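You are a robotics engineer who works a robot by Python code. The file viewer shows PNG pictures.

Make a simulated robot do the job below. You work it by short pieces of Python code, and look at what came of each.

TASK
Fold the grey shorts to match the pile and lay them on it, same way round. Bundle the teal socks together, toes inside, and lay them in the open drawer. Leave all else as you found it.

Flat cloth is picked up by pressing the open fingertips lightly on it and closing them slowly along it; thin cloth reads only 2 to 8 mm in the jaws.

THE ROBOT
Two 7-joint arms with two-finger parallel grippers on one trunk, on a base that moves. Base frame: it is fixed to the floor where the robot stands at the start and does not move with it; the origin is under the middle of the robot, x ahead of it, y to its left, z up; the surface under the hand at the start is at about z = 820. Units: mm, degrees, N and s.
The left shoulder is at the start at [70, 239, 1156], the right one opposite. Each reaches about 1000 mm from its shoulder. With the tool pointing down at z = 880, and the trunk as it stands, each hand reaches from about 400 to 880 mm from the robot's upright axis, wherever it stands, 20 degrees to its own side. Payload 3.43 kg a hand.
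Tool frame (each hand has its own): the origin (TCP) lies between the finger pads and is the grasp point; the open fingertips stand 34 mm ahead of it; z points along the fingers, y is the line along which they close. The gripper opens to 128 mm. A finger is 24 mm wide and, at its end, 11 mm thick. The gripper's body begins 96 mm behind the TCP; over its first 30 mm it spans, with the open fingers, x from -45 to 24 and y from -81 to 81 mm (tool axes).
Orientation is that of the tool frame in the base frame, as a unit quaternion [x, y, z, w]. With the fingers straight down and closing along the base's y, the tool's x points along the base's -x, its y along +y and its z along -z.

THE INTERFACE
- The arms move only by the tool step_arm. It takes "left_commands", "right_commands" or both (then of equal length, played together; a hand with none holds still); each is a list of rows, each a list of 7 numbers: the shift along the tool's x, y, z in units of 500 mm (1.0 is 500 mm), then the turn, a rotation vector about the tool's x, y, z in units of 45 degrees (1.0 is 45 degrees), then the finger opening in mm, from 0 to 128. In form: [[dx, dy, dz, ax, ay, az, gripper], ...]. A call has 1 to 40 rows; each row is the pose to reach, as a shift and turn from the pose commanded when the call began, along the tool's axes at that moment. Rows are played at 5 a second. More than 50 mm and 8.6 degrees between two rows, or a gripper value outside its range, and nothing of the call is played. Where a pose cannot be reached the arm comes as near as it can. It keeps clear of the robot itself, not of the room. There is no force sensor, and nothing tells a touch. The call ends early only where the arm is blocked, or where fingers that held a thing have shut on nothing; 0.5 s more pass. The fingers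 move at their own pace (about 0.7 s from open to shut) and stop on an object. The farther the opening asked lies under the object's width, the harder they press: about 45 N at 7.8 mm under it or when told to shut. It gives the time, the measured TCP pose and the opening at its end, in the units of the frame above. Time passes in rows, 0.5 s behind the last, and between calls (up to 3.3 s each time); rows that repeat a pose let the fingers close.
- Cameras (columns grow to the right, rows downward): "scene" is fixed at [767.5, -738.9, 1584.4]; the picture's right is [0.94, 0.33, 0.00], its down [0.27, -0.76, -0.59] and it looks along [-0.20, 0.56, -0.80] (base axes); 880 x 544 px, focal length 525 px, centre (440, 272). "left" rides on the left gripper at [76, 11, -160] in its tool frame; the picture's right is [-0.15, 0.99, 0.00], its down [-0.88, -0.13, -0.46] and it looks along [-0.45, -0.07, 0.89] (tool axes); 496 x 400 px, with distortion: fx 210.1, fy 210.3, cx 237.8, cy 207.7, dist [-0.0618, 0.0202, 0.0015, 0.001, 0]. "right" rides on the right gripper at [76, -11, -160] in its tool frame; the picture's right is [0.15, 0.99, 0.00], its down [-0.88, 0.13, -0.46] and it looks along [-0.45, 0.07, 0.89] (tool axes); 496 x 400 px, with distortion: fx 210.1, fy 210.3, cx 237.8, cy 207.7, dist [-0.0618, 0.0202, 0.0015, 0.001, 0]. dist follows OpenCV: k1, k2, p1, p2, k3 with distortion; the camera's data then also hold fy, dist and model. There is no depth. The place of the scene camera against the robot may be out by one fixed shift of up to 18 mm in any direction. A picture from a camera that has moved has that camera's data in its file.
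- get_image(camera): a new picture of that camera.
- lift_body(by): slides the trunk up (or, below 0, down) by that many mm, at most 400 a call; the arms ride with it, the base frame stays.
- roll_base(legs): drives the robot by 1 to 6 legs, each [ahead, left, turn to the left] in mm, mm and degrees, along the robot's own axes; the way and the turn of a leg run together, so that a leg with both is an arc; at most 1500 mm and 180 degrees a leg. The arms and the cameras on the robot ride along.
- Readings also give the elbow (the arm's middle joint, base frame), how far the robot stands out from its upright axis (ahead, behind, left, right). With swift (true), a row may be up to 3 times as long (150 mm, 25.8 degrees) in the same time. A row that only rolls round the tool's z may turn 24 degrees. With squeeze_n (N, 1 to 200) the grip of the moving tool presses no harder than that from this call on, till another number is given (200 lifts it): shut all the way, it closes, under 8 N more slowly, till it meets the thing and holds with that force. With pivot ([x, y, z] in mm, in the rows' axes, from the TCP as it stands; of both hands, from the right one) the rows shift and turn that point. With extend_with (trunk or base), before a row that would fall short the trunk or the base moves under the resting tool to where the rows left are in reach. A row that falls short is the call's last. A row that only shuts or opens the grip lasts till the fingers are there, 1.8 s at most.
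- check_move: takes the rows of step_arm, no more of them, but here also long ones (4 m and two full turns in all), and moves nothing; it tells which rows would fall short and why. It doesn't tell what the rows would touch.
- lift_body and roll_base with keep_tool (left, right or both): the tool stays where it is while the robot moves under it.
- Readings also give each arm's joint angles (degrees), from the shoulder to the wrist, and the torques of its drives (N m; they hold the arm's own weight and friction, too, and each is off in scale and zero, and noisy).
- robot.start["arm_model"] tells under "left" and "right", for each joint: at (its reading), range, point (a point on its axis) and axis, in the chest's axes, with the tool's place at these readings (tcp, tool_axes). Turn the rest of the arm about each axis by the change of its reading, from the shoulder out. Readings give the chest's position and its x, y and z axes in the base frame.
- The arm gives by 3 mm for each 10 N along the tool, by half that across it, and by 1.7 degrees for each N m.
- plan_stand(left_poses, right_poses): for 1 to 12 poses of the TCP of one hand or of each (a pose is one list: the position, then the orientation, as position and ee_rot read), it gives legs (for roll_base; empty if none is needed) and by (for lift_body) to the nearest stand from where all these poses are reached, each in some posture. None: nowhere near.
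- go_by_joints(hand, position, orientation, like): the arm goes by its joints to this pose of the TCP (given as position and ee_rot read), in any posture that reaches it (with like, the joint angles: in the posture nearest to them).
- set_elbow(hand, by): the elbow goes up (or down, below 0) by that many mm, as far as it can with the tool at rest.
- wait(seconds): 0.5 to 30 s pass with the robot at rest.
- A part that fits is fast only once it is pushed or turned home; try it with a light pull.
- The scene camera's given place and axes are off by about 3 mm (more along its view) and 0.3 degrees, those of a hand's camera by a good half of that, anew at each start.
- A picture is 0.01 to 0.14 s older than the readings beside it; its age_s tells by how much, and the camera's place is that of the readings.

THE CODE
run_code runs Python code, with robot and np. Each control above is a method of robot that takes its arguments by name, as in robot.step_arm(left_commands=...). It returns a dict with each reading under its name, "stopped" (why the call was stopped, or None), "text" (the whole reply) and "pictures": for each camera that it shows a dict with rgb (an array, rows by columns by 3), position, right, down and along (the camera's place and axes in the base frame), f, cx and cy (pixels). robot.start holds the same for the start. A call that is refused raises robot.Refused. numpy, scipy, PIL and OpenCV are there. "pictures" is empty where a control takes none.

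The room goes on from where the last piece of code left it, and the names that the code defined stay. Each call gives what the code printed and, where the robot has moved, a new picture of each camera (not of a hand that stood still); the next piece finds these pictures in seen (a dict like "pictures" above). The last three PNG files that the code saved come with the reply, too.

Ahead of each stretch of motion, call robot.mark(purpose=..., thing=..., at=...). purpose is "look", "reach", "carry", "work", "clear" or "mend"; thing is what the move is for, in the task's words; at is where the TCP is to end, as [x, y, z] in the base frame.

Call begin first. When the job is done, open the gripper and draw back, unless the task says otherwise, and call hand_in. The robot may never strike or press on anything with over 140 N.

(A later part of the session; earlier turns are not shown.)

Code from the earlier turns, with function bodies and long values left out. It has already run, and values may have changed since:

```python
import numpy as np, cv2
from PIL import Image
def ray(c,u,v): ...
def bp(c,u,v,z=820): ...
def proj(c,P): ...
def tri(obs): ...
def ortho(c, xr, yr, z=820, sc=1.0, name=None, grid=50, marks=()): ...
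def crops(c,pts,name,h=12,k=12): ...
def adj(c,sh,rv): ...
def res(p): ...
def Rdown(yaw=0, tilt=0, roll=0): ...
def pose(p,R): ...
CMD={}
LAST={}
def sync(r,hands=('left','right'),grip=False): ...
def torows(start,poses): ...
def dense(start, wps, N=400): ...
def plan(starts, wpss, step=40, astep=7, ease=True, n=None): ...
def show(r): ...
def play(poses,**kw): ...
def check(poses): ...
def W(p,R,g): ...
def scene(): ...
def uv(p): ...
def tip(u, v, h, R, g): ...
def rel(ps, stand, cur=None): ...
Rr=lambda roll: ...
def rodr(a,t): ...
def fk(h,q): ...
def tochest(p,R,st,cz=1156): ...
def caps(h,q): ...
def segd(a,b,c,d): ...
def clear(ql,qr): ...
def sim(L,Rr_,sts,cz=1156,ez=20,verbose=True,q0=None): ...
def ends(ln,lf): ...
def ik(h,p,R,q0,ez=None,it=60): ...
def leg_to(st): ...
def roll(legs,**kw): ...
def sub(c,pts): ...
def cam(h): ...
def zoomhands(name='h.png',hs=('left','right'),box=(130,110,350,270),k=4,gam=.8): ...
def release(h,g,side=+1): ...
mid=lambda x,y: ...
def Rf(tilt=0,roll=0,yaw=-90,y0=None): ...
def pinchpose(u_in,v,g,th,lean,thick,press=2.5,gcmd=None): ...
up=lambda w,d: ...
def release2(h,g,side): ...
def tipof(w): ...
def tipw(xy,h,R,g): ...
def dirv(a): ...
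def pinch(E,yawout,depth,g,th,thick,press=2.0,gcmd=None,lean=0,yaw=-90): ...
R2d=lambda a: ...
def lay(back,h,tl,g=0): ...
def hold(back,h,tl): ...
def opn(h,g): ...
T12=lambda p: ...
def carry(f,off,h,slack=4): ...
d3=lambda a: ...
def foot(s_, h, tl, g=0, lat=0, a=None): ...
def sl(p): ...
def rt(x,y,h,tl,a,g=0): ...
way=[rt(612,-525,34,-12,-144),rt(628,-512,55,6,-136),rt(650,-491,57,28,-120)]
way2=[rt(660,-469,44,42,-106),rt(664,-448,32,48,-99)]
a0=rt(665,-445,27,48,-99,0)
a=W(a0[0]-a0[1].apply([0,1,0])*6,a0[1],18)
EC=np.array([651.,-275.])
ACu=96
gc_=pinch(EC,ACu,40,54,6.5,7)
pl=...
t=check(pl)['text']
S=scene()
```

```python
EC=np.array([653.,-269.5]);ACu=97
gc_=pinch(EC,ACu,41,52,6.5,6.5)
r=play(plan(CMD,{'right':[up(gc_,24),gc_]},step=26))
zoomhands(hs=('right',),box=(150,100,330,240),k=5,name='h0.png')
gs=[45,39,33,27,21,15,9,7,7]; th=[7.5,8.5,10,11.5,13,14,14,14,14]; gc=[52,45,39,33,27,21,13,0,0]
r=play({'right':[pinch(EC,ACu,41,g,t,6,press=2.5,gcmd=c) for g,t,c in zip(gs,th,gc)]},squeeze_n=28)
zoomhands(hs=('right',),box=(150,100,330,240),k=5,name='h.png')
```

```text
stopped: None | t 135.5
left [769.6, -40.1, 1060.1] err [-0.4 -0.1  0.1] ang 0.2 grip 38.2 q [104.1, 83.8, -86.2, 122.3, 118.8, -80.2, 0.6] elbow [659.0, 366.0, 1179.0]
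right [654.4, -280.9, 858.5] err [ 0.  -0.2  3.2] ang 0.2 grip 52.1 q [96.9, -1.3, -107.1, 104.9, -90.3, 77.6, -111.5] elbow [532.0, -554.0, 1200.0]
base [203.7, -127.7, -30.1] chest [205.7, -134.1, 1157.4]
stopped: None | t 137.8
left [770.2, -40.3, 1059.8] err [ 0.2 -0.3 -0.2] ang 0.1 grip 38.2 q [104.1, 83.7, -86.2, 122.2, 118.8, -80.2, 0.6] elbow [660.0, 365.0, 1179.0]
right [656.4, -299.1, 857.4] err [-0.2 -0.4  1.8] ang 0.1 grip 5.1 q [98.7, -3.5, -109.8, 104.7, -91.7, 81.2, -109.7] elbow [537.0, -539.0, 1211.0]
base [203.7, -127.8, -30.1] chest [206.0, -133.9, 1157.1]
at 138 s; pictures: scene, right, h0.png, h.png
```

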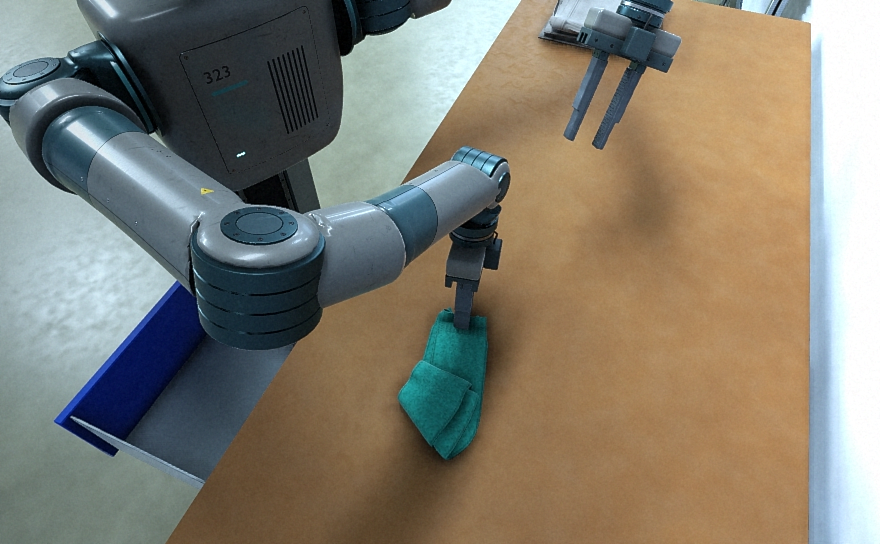

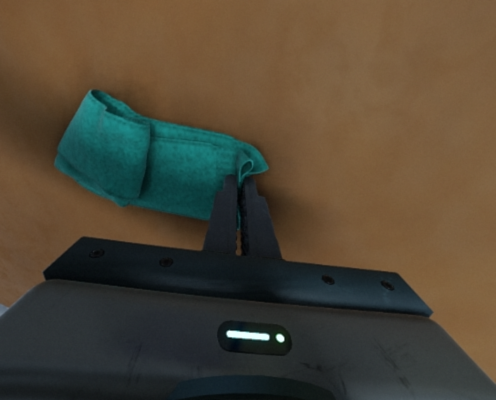

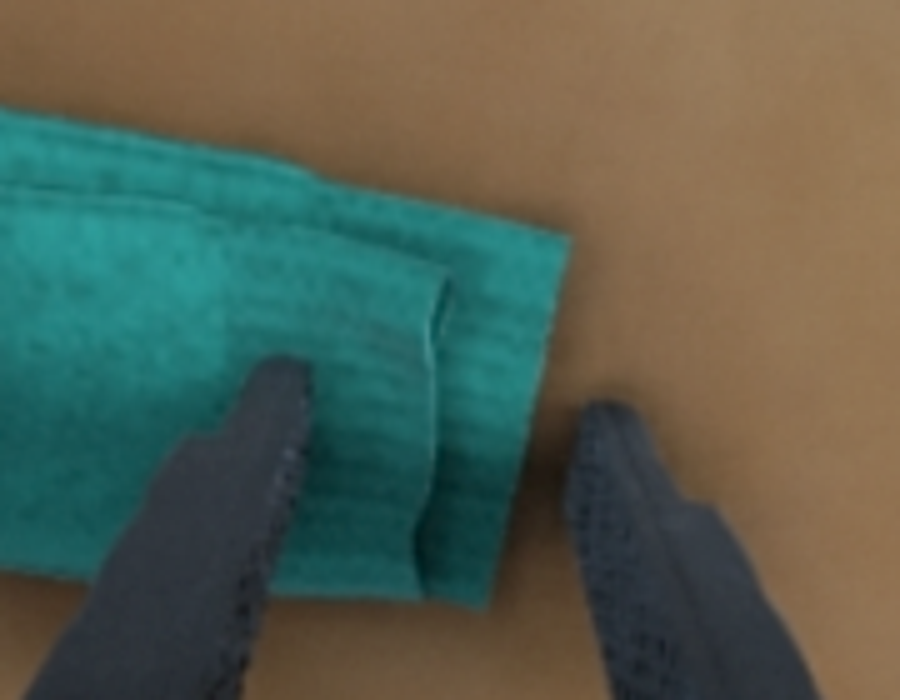

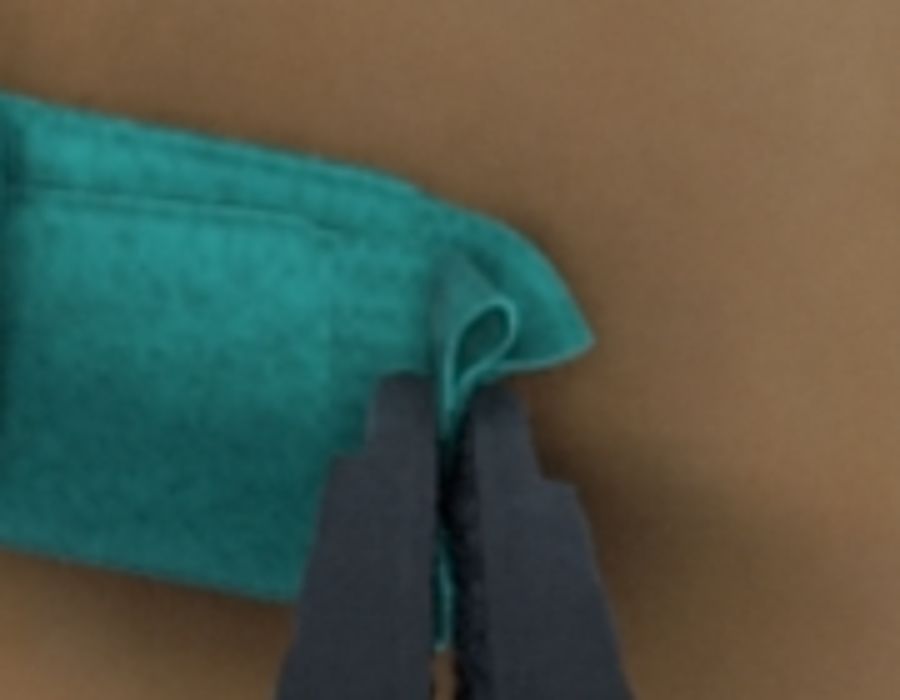

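```python
def ct(x,y,h,tl,a,g=0): return tipw((x,y),h,Rf(tl,0,-90,a),g)
way=[ct(658,-318,40,-7,97),ct(663,-360,78,10,95),ct(667,-410,84,28,92),ct(668,-442,64,42,88),ct(668,-456,46,48,86)]
pl=plan(CMD,{'right':way},step=22,astep=7)
t=check({'right':pl['right']+[ct(666,-495,50,45,86,20)]})['text'];assert 'every row' in t,t
robot.mark(purpose='work',thing='teal socks',at=[float(x) for x in way[-1][0]])
r=play(pl)
zoomhands(hs=('right',),box=(130,80,370,260),k=5)
S=scene();Image.fromarray(S['rgb'][280:544,280:580]).resize((1200,1056),Image.BICUBIC).save('sc.png')
```

```text
stopped: None | t 140.8
left [770.2, -40.0, 1059.8] err [ 0.2  0.  -0.2] ang 0.1 grip 38.2 q [104.1, 84.0, -86.2, 122.2, 118.8, -80.2, 0.3] elbow [658.0, 367.0, 1178.0]
right [666.4, -481.8, 889.1] err [ 0.2 -0.6  0.3] ang 0.1 grip 4.8 q [75.9, 37.4, -84.4, 90.3, -55.7, 68.5, -163.7] elbow [328.0, -755.0, 1073.0]
base [203.7, -127.6, -30.1] chest [205.8, -135.5, 1157.1]
at 141 s; pictures: scene, right, h.png, sc.png
```

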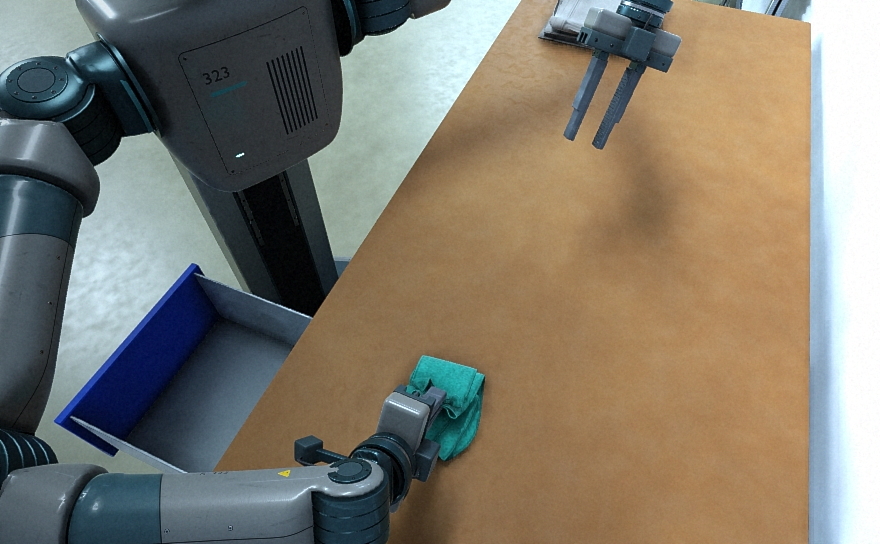

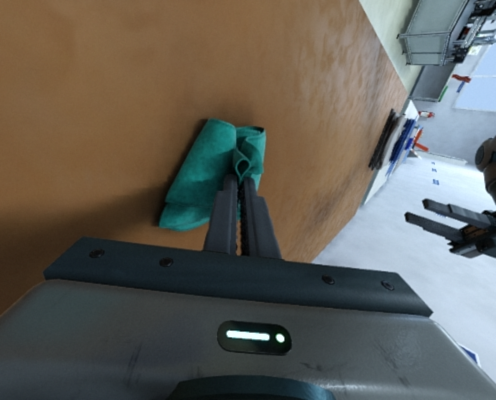

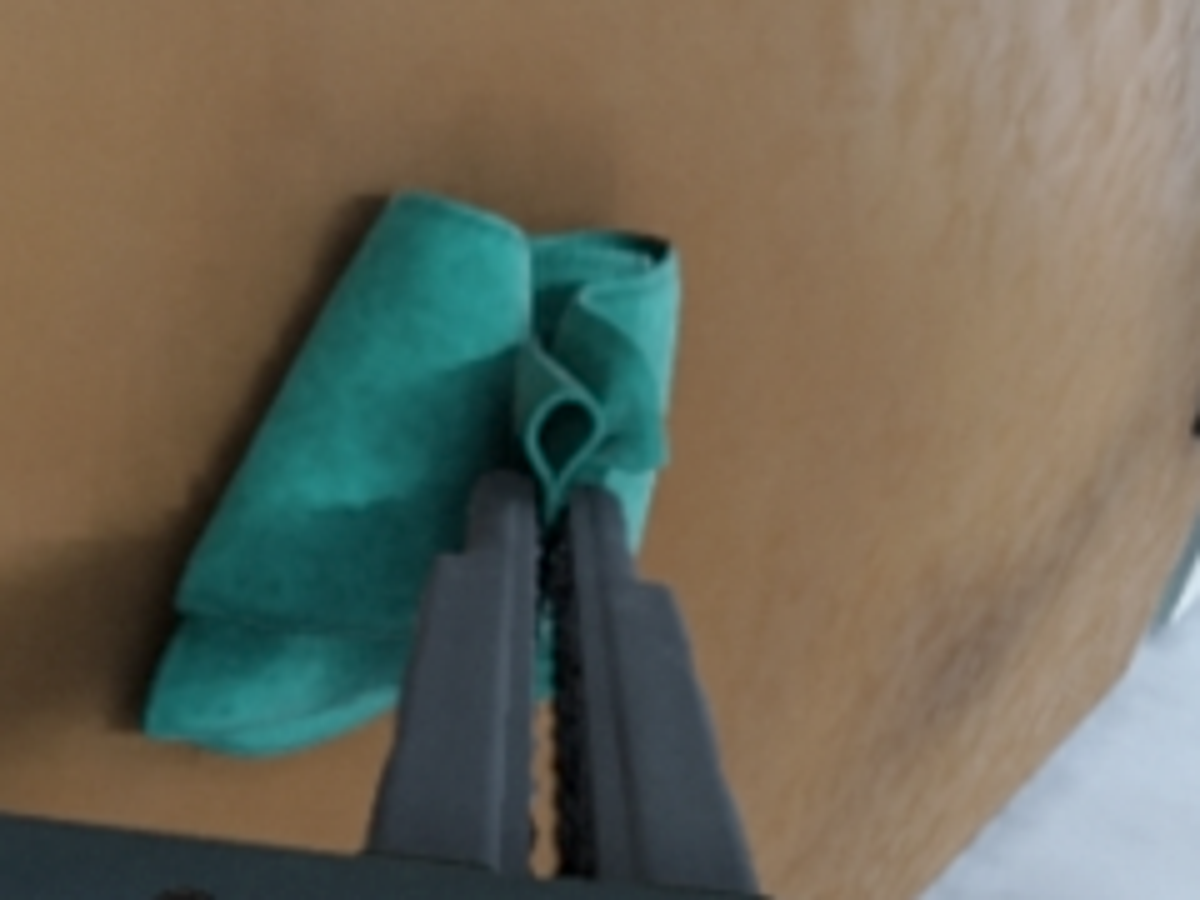

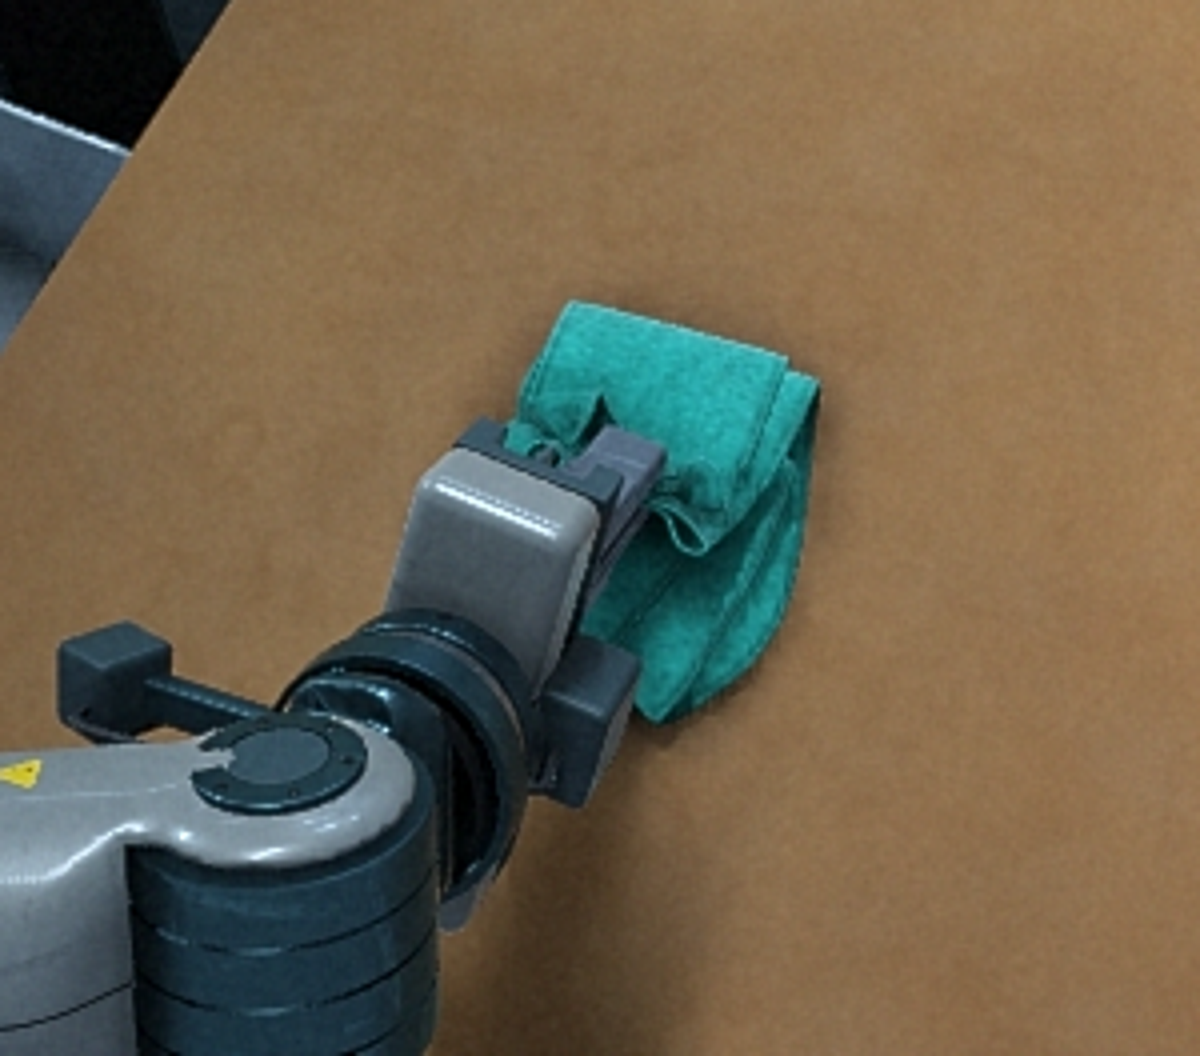

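```python
a0=ct(667,-464,38,48,86,0)
print(a0[1].apply([0,1,0]))
a=W(a0[0]+a0[1].apply([0,1,0])*6,a0[1],17)
pre=tipw((668,-445),115,Rdown(-88),100)
pl={'right':[a0,a]+plan({'right':a},{'right':[ct(665,-492,38,46,86,17),ct(663,-518,50,38,84,22),tipw((664,-500),100,Rf(18,0,-90,55),60),pre]},step=26,astep=8)['right']}
t=check(pl)['text'];print(len(pl['right']));assert 'every row' in t,t
robot.mark(purpose='reach',thing='teal socks',at=[668,-445,857])
r=play({'right':pl['right'][:6]})
rest=pl['right'][6:]
zoomhands(hs=('right',),box=(130,80,370,260),k=5)
S=scene();Image.fromarray(S['rgb'][280:544,280:580]).resize((1200,1056),Image.BICUBIC).save('sc.png')
```

```text
[0.05 0.67 0.74]
18
stopped: None | t 142.5
left [770.4, -40.1, 1059.7] err [ 0.4 -0.1 -0.3] ang 0.1 grip 38.2 q [104.2, 83.9, -86.2, 122.1, 119.0, -80.4, 0.4] elbow [659.0, 366.0, 1177.0]
right [659.8, -537.4, 909.8] err [-0.  -0.8 -0.4] ang 0.3 grip 28.9 q [85.5, 40.8, -90.1, 94.8, -65.2, 69.7, -152.2] elbow [314.0, -770.0, 1129.0]
base [203.7, -127.6, -30.1] chest [205.8, -135.5, 1155.8]
at 143 s; pictures: scene, right, h.png, sc.png
```

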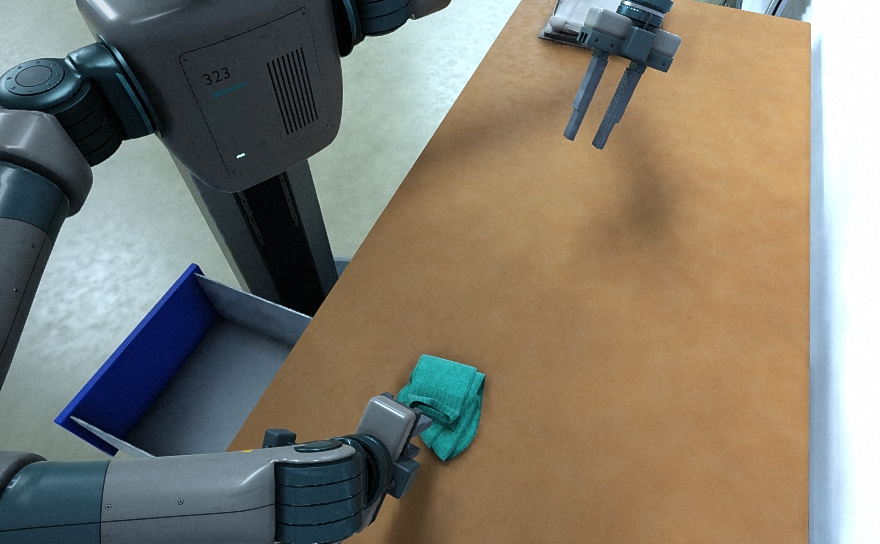

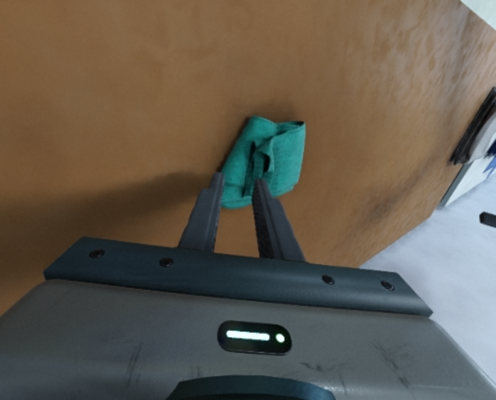

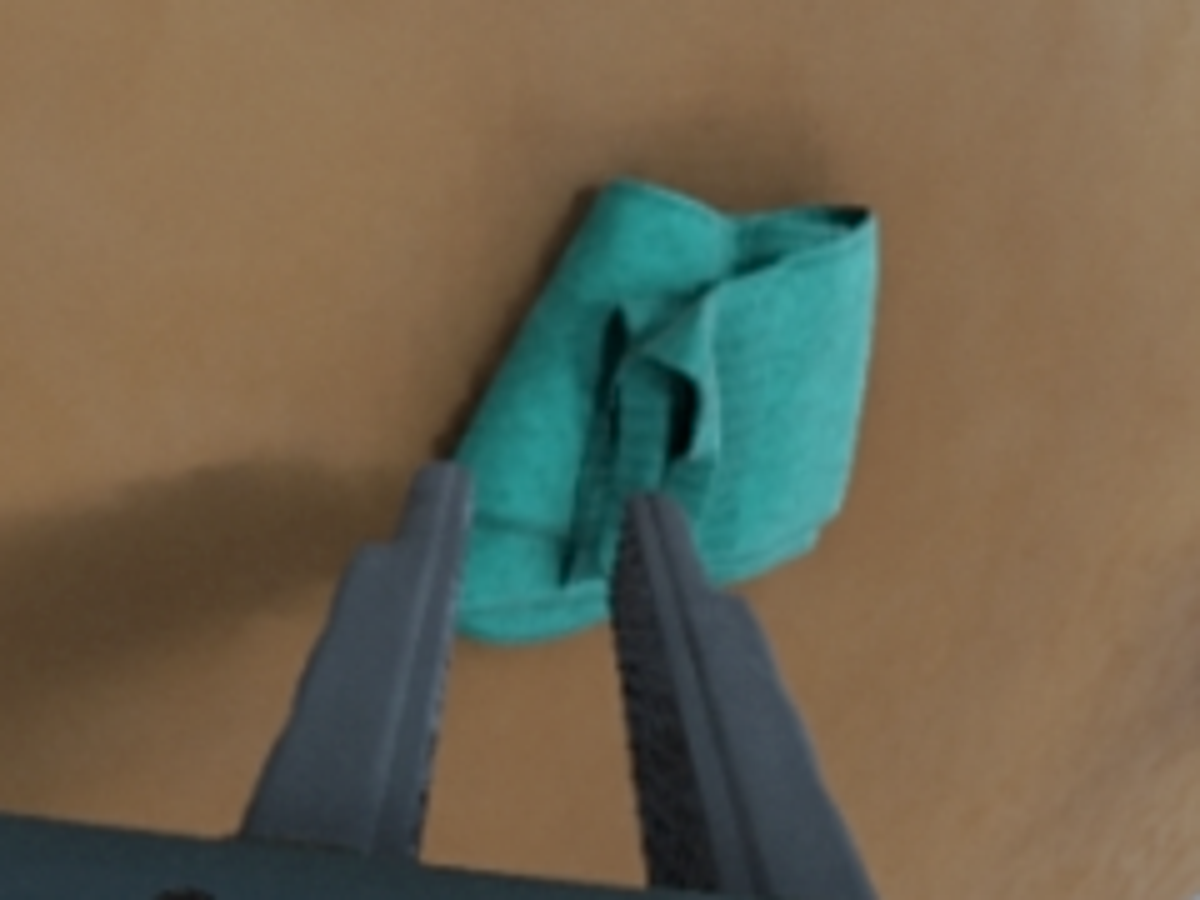

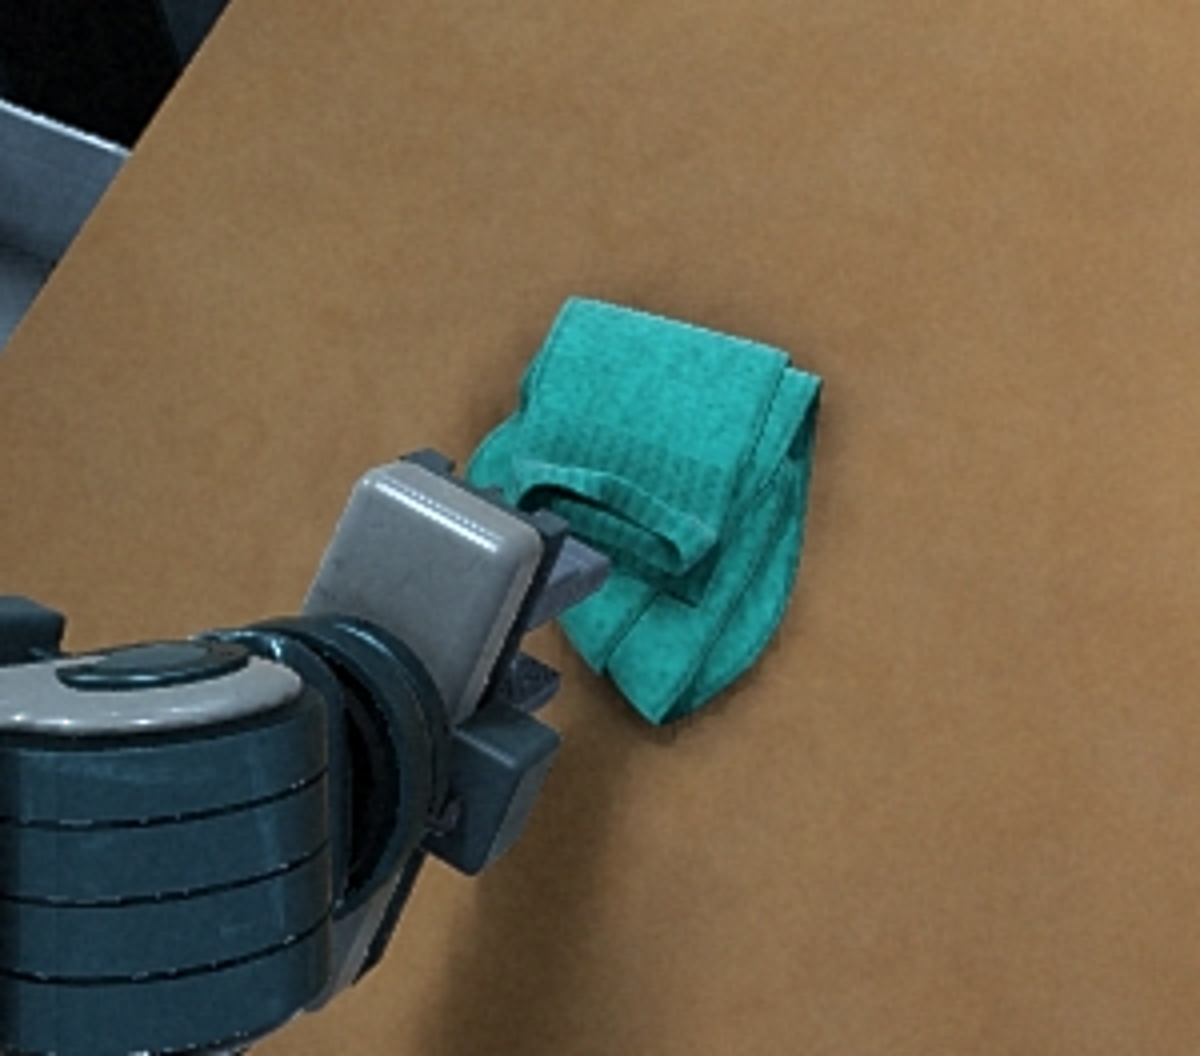

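```python
S=scene();ortho(S,(580,760),(-560,-360),z=830,sc=4,grid=20,name='o1.png')
pre=tipw((671,-442),85,Rdown(-86),128)
pl=plan(CMD,{'right':[tipw((664,-495),105,Rf(16,0,-90,50),75),pre]},step=30,astep=8.2)
t=check(pl)['text'];print(len(pl['right']));assert 'every row' in t,t
r=play(pl)
cr=cam('right')
ortho(cr,(580,760),(-560,-360),z=828,sc=4,grid=20,name='o2.png',marks=[np.array([671,-442])+dirv(4)*d for d in(-64,64)])
```

```text
12
stopped: None | t 145.4
left [770.3, -40.0, 1059.7] err [ 0.3  0.  -0.3] ang 0.1 grip 38.2 q [104.1, 83.9, -86.2, 122.3, 118.8, -80.2, 0.5] elbow [659.0, 366.0, 1178.0]
right [670.8, -442.1, 939.1] err [-0.2 -0.1  0.1] ang 0.0 grip 125.8 q [103.4, 19.8, -104.7, 103.8, -80.1, 77.3, -42.7] elbow [435.0, -679.0, 1245.0]
base [203.7, -127.6, -30.1] chest [206.3, -134.8, 1156.9]
at 145 s; pictures: scene, right, o1.png, o2.png
```

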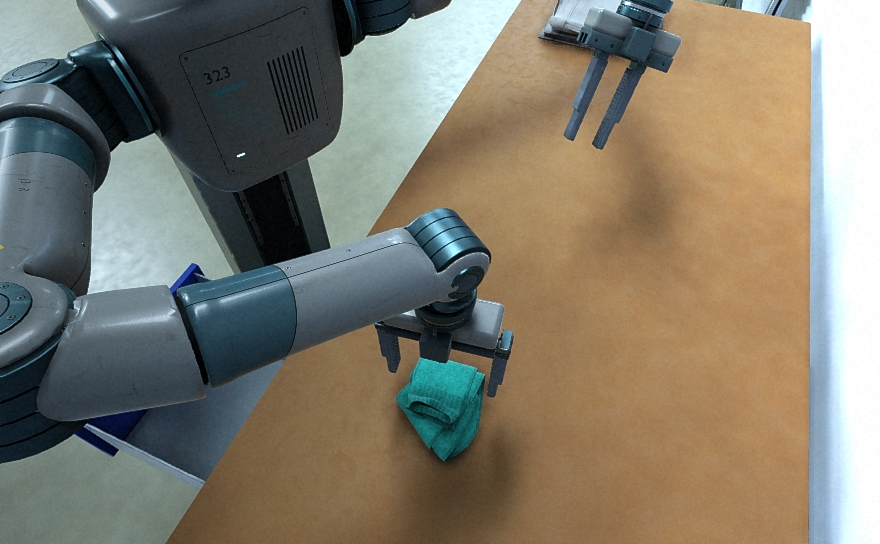

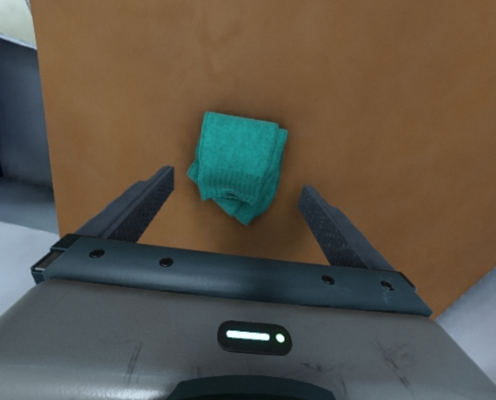

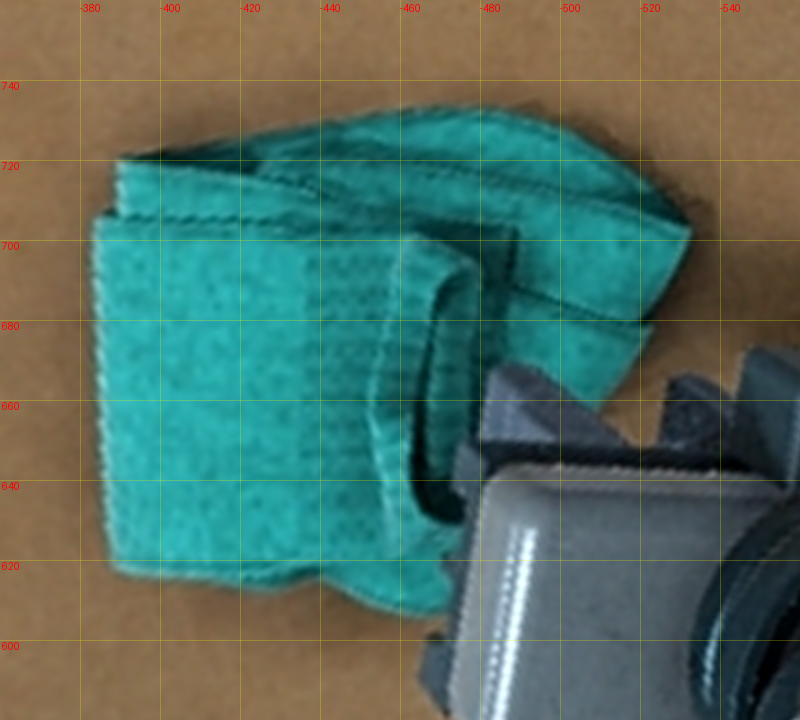

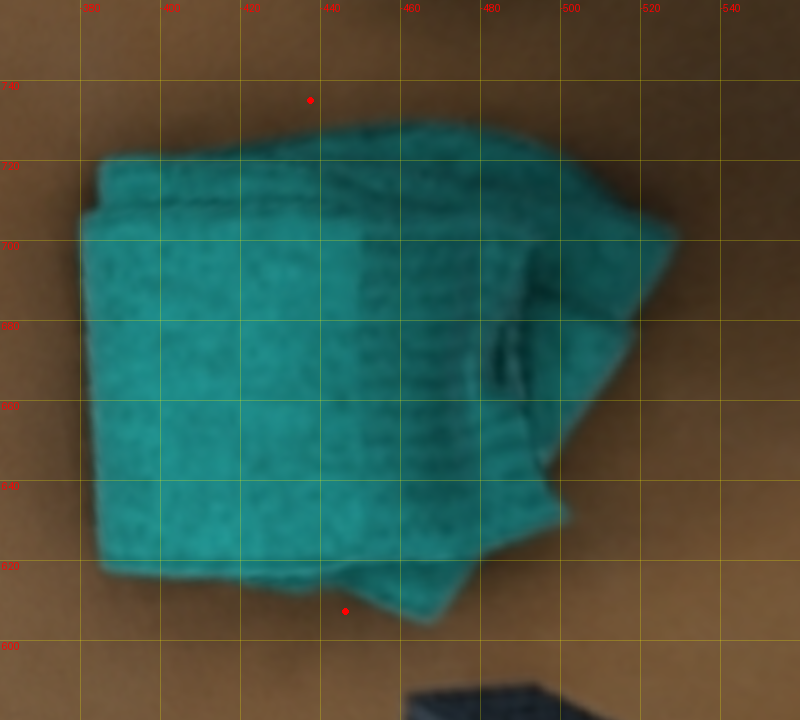

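```python
GB=(669,-438);RB=Rdown(-87)
DR=lambda h,g,x=272,y=-497:W((x,y,631+34+h),Rdown(-93.5),g)
tst=[tipw(GB,0,RB,128),tipw(GB,70,RB,50),W((420,-480,950),Rdown(-91),50),DR(240,50),DR(120,50),DR(4,50)]
print(check({'right':tst})['text']);cur=LAST['robot x, y, heading'];sim([CMD['left']]*6,tst,[cur]*6)
g0=tipw(GB,0,RB,128)
r=play(plan(CMD,{'right':[up(g0,25),g0]},step=26))
r=play({'right':[tipw(GB,0,RB,g) for g in(118,108,98,88,78,68,58,50)]},squeeze_n=15)
zoomhands(hs=('right',),box=(130,80,370,260),k=5)
S=scene();Image.fromarray(S['rgb'][280:544,280:580]).resize((1200,1056),Image.BICUBIC).save('sc.png')
```

```text
right hand would fall short: row 3, 4, 5, 6 (row 3: joint 4 at its end (1 is at the shoulder); short by 18.0 mm and 0.0 degrees; the last pose is in reach with the trunk moved by 50.0 mm; with extend_with the robot looks for a place from which the rows are in reach)
[100.  83. -82. 122. 118. -80.   1.] [  92.   20. -103.  103.  -91.   77.  -41.] err 0 0 marg 22 38 clear 270
[ 98.  83. -80. 122. 118. -80.   2.] [ 97.  21. -99. 104. -85.  82. -41.] err 0 0 marg 22 33 clear 273
[ 96.  83. -78. 122. 118. -81.   2.] [101.  48. -96. 144. -84.  85. -21.] err 0 16 marg 22 0 clear 339
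[ 95.  83. -77. 122. 118. -81.   2.] [  93.   76. -100.  144.  -96.   88.  -26.] err 0 162 marg 22 0 clear 339
[ 94.  83. -76. 122. 118. -81.   2.] [  65.   70. -105.  144. -129.   85.  -24.] err 0 124 marg 22 0 clear 339
[ 93.  83. -75. 122. 118. -81.   2.] [  42.   64.  -99.  144. -145.   79.  -29.] err 0 2 marg 22 0 clear 339
stopped: None | t 146.8
left [769.9, -39.9, 1060.0] err [-0.1  0.1 -0. ] ang 0.1 grip 38.2 q [104.2, 83.9, -86.2, 122.2, 118.9, -80.3, 0.5] elbow [659.0, 366.0, 1178.0]
right [668.5, -438.3, 854.9] err [-0.5 -0.3  0.9] ang 0.3 grip 125.8 q [96.9, 18.4, -109.3, 103.5, -87.6, 71.8, -39.5] elbow [448.0, -676.0, 1196.0]
base [203.7, -127.6, -30.1] chest [205.8, -134.7, 1156.6]
stopped: None | t 157.1
left [770.2, -40.2, 1059.7] err [ 0.2 -0.2 -0.3] ang 0.1 grip 38.2 q [104.2, 83.8, -86.2, 122.2, 118.9, -80.3, 0.5] elbow [659.0, 366.0, 1178.0]
right [669.0, -438.6, 854.9] err [ 0.  -0.6  0.9] ang 0.3 grip 49.8 q [96.9, 18.4, -109.2, 103.5, -87.7, 72.0, -39.5] elbow [449.0, -676.0, 1196.0]
base [203.7, -127.7, -30.1] chest [206.0, -134.9, 1156.5]
at 157 s; pictures: scene, right, h.png, sc.png
```

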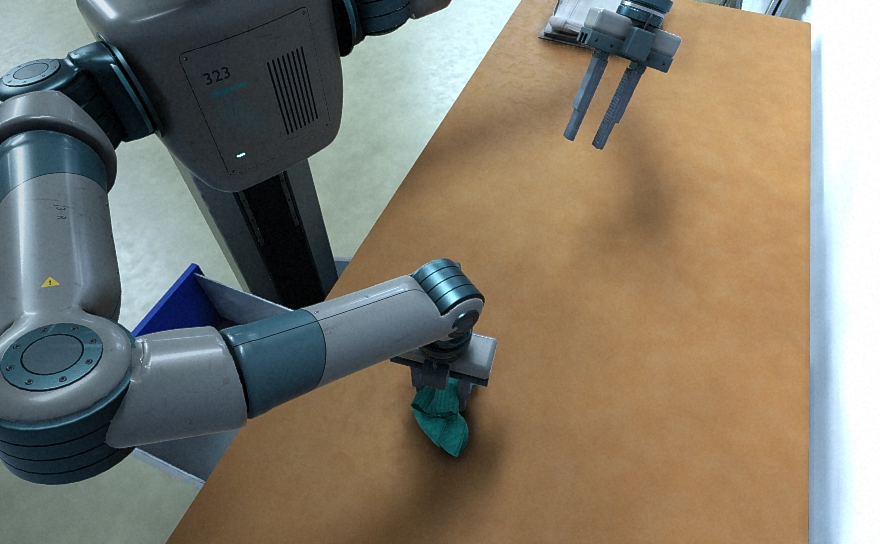

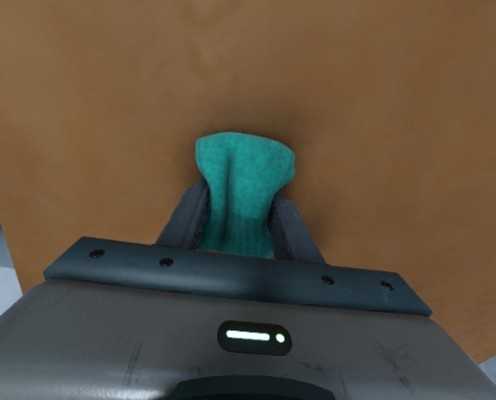

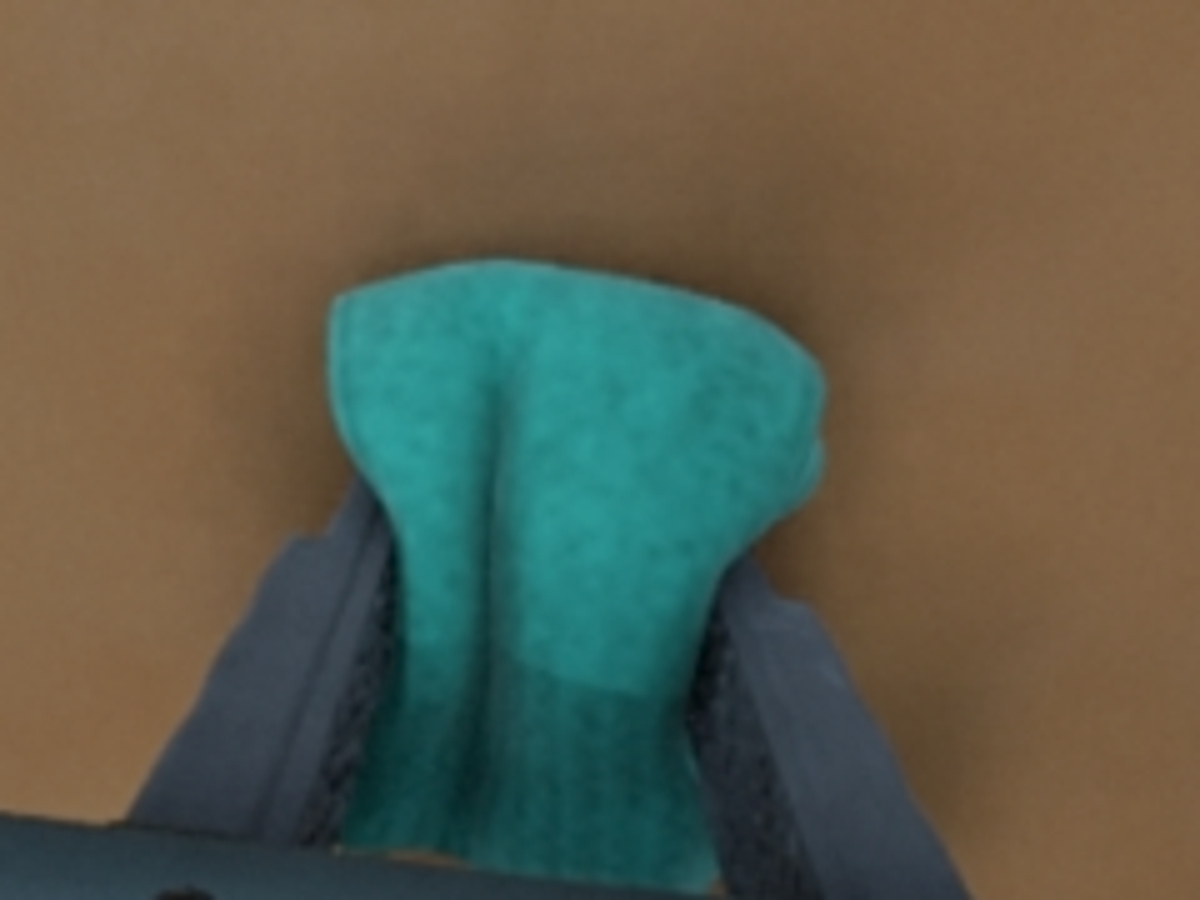

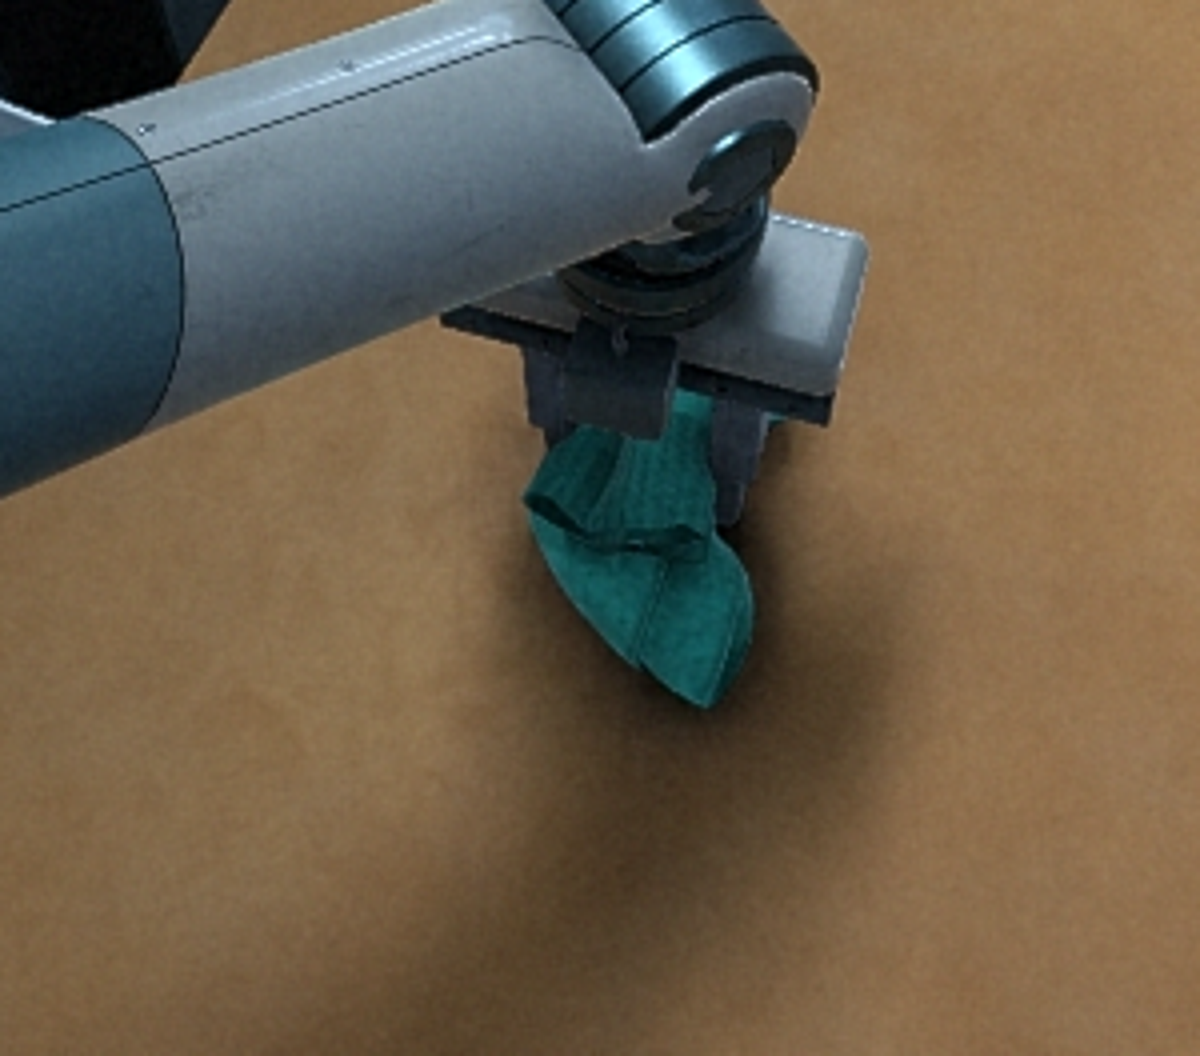

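```python
robot.mark(purpose='carry',thing='teal socks',at=[272,-497,669])
a=tipw(GB,1,RB,36)
pl={'right':[tipw(GB,0.5,RB,43),a,up(a,3)]+plan({'right':up(a,3)},{'right':[tipw((664,-441),38,RB,36),tipw((575,-497),70,Rdown(-93.5),36)]},step=26)['right']}
t=check(pl)['text'];assert 'every row' in t,t
r=play(pl,squeeze_n=15)
zoomhands(hs=('right',),box=(130,80,370,260),k=5)
S=scene();Image.fromarray(S['rgb'][280:544,240:540]).resize((1200,1056),Image.BICUBIC).save('sc.png')
```

```text
stopped: None | t 160.8
left [770.4, -39.9, 1059.6] err [ 0.4  0.1 -0.4] ang 0.1 grip 38.2 q [104.1, 83.9, -86.2, 122.1, 118.9, -80.2, 0.3] elbow [658.0, 366.0, 1178.0]
right [575.1, -497.3, 923.7] err [ 0.1 -0.3 -0.3] ang 0.4 grip 35.7 q [104.7, 33.6, -108.0, 120.1, -84.1, 75.4, -32.9] elbow [352.0, -742.0, 1242.1]
base [203.7, -127.6, -30.1] chest [205.8, -135.2, 1156.8]
at 161 s; pictures: scene, right, h.png, sc.png
```

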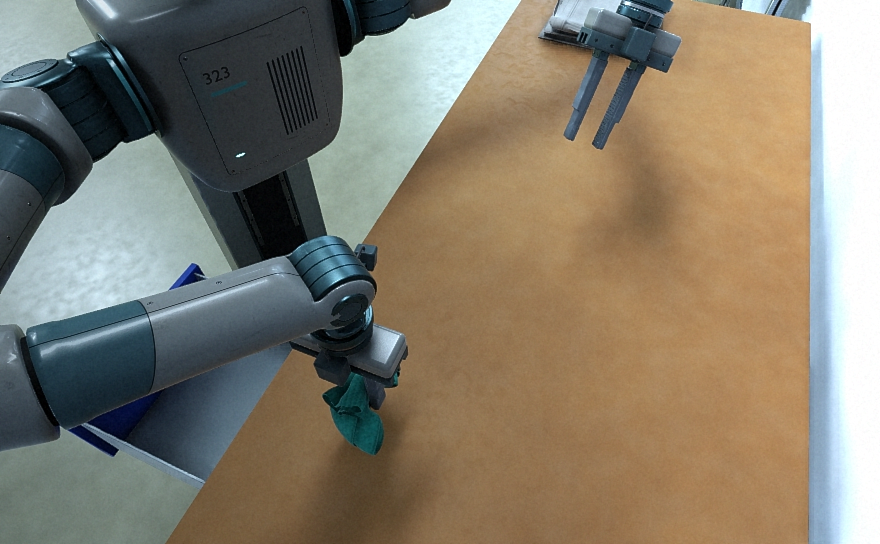

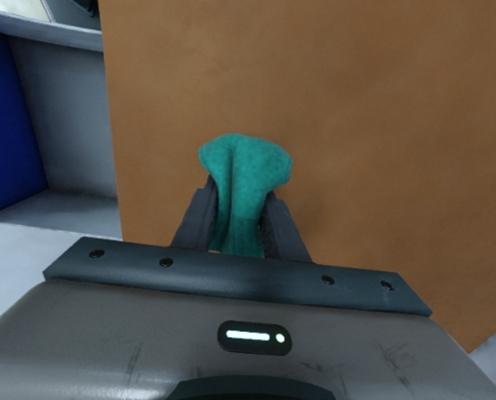

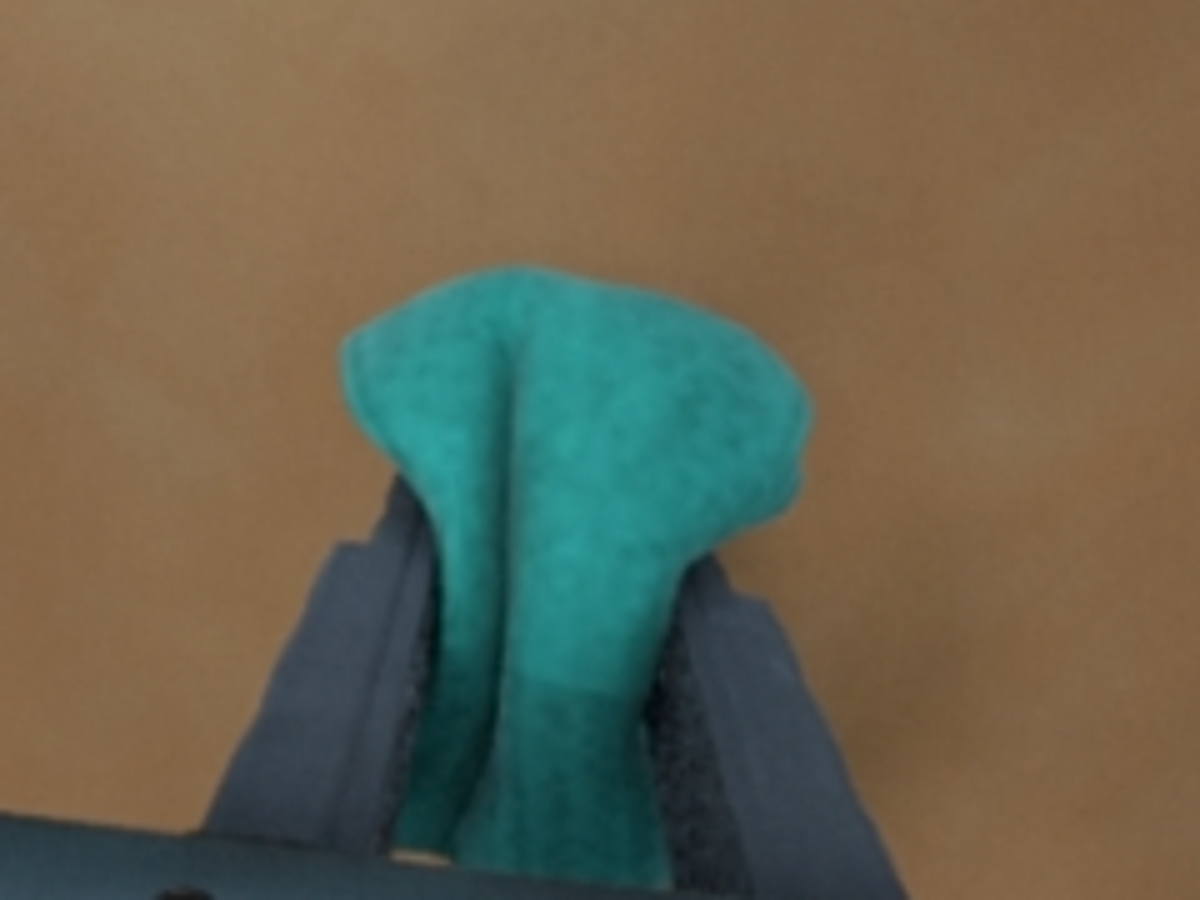

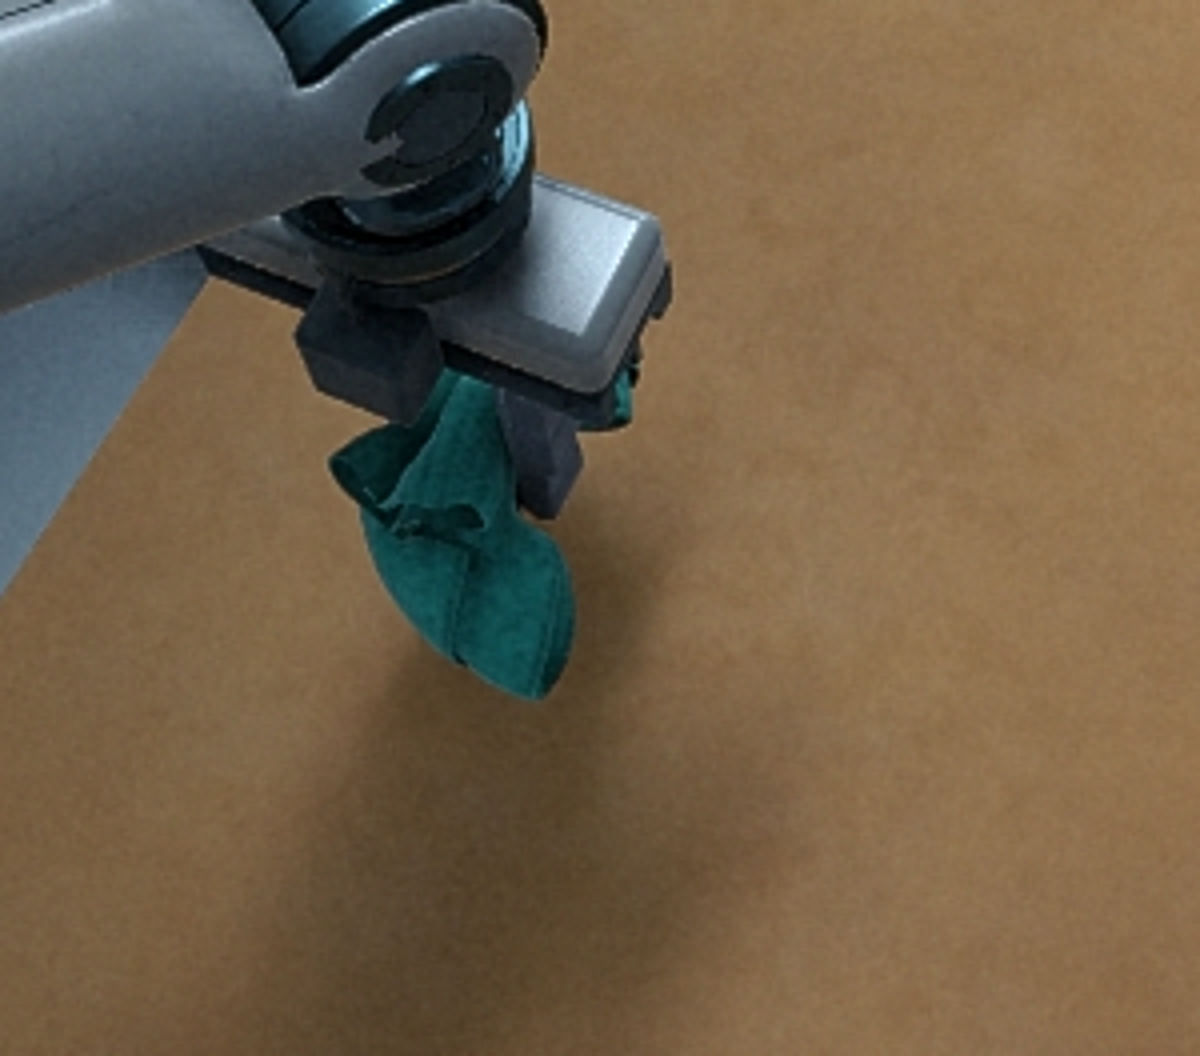

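```python
K0=cam('right')
b=LAST['robot x, y, heading']
r=roll([leg_to((b[0]-300,b[1]+5,b[2]))])
K1=cam('right')
Image.fromarray((255*(K1['rgb']/255)**.7).astype('u1')).resize((1488,1200),Image.BICUBIC).save('r.png')
Image.fromarray((255*(K0['rgb'][0:260,0:160]/255)**.7).astype('u1')).resize((640,1040),Image.BICUBIC).save('r0.png')
```

```text
stopped: None | t 166.3
left [474.2, -37.3, 1059.3] err [0. 0. 0.] ang 0.0 grip 38.2 q [104.1, 83.9, -86.2, 122.1, 118.8, -80.2, 0.3] elbow [363.0, 369.0, 1178.0]
right [277.4, -494.1, 923.5] err [0. 0. 0.] ang 0.0 grip 35.7 q [104.7, 33.6, -108.0, 120.1, -84.1, 75.5, -33.0] elbow [54.0, -738.0, 1242.0]
base [-95.3, -129.5, -30.2] chest [-90.7, -130.8, 1156.8]
at 166 s; pictures: scene, right, left, r.png, r0.png
```

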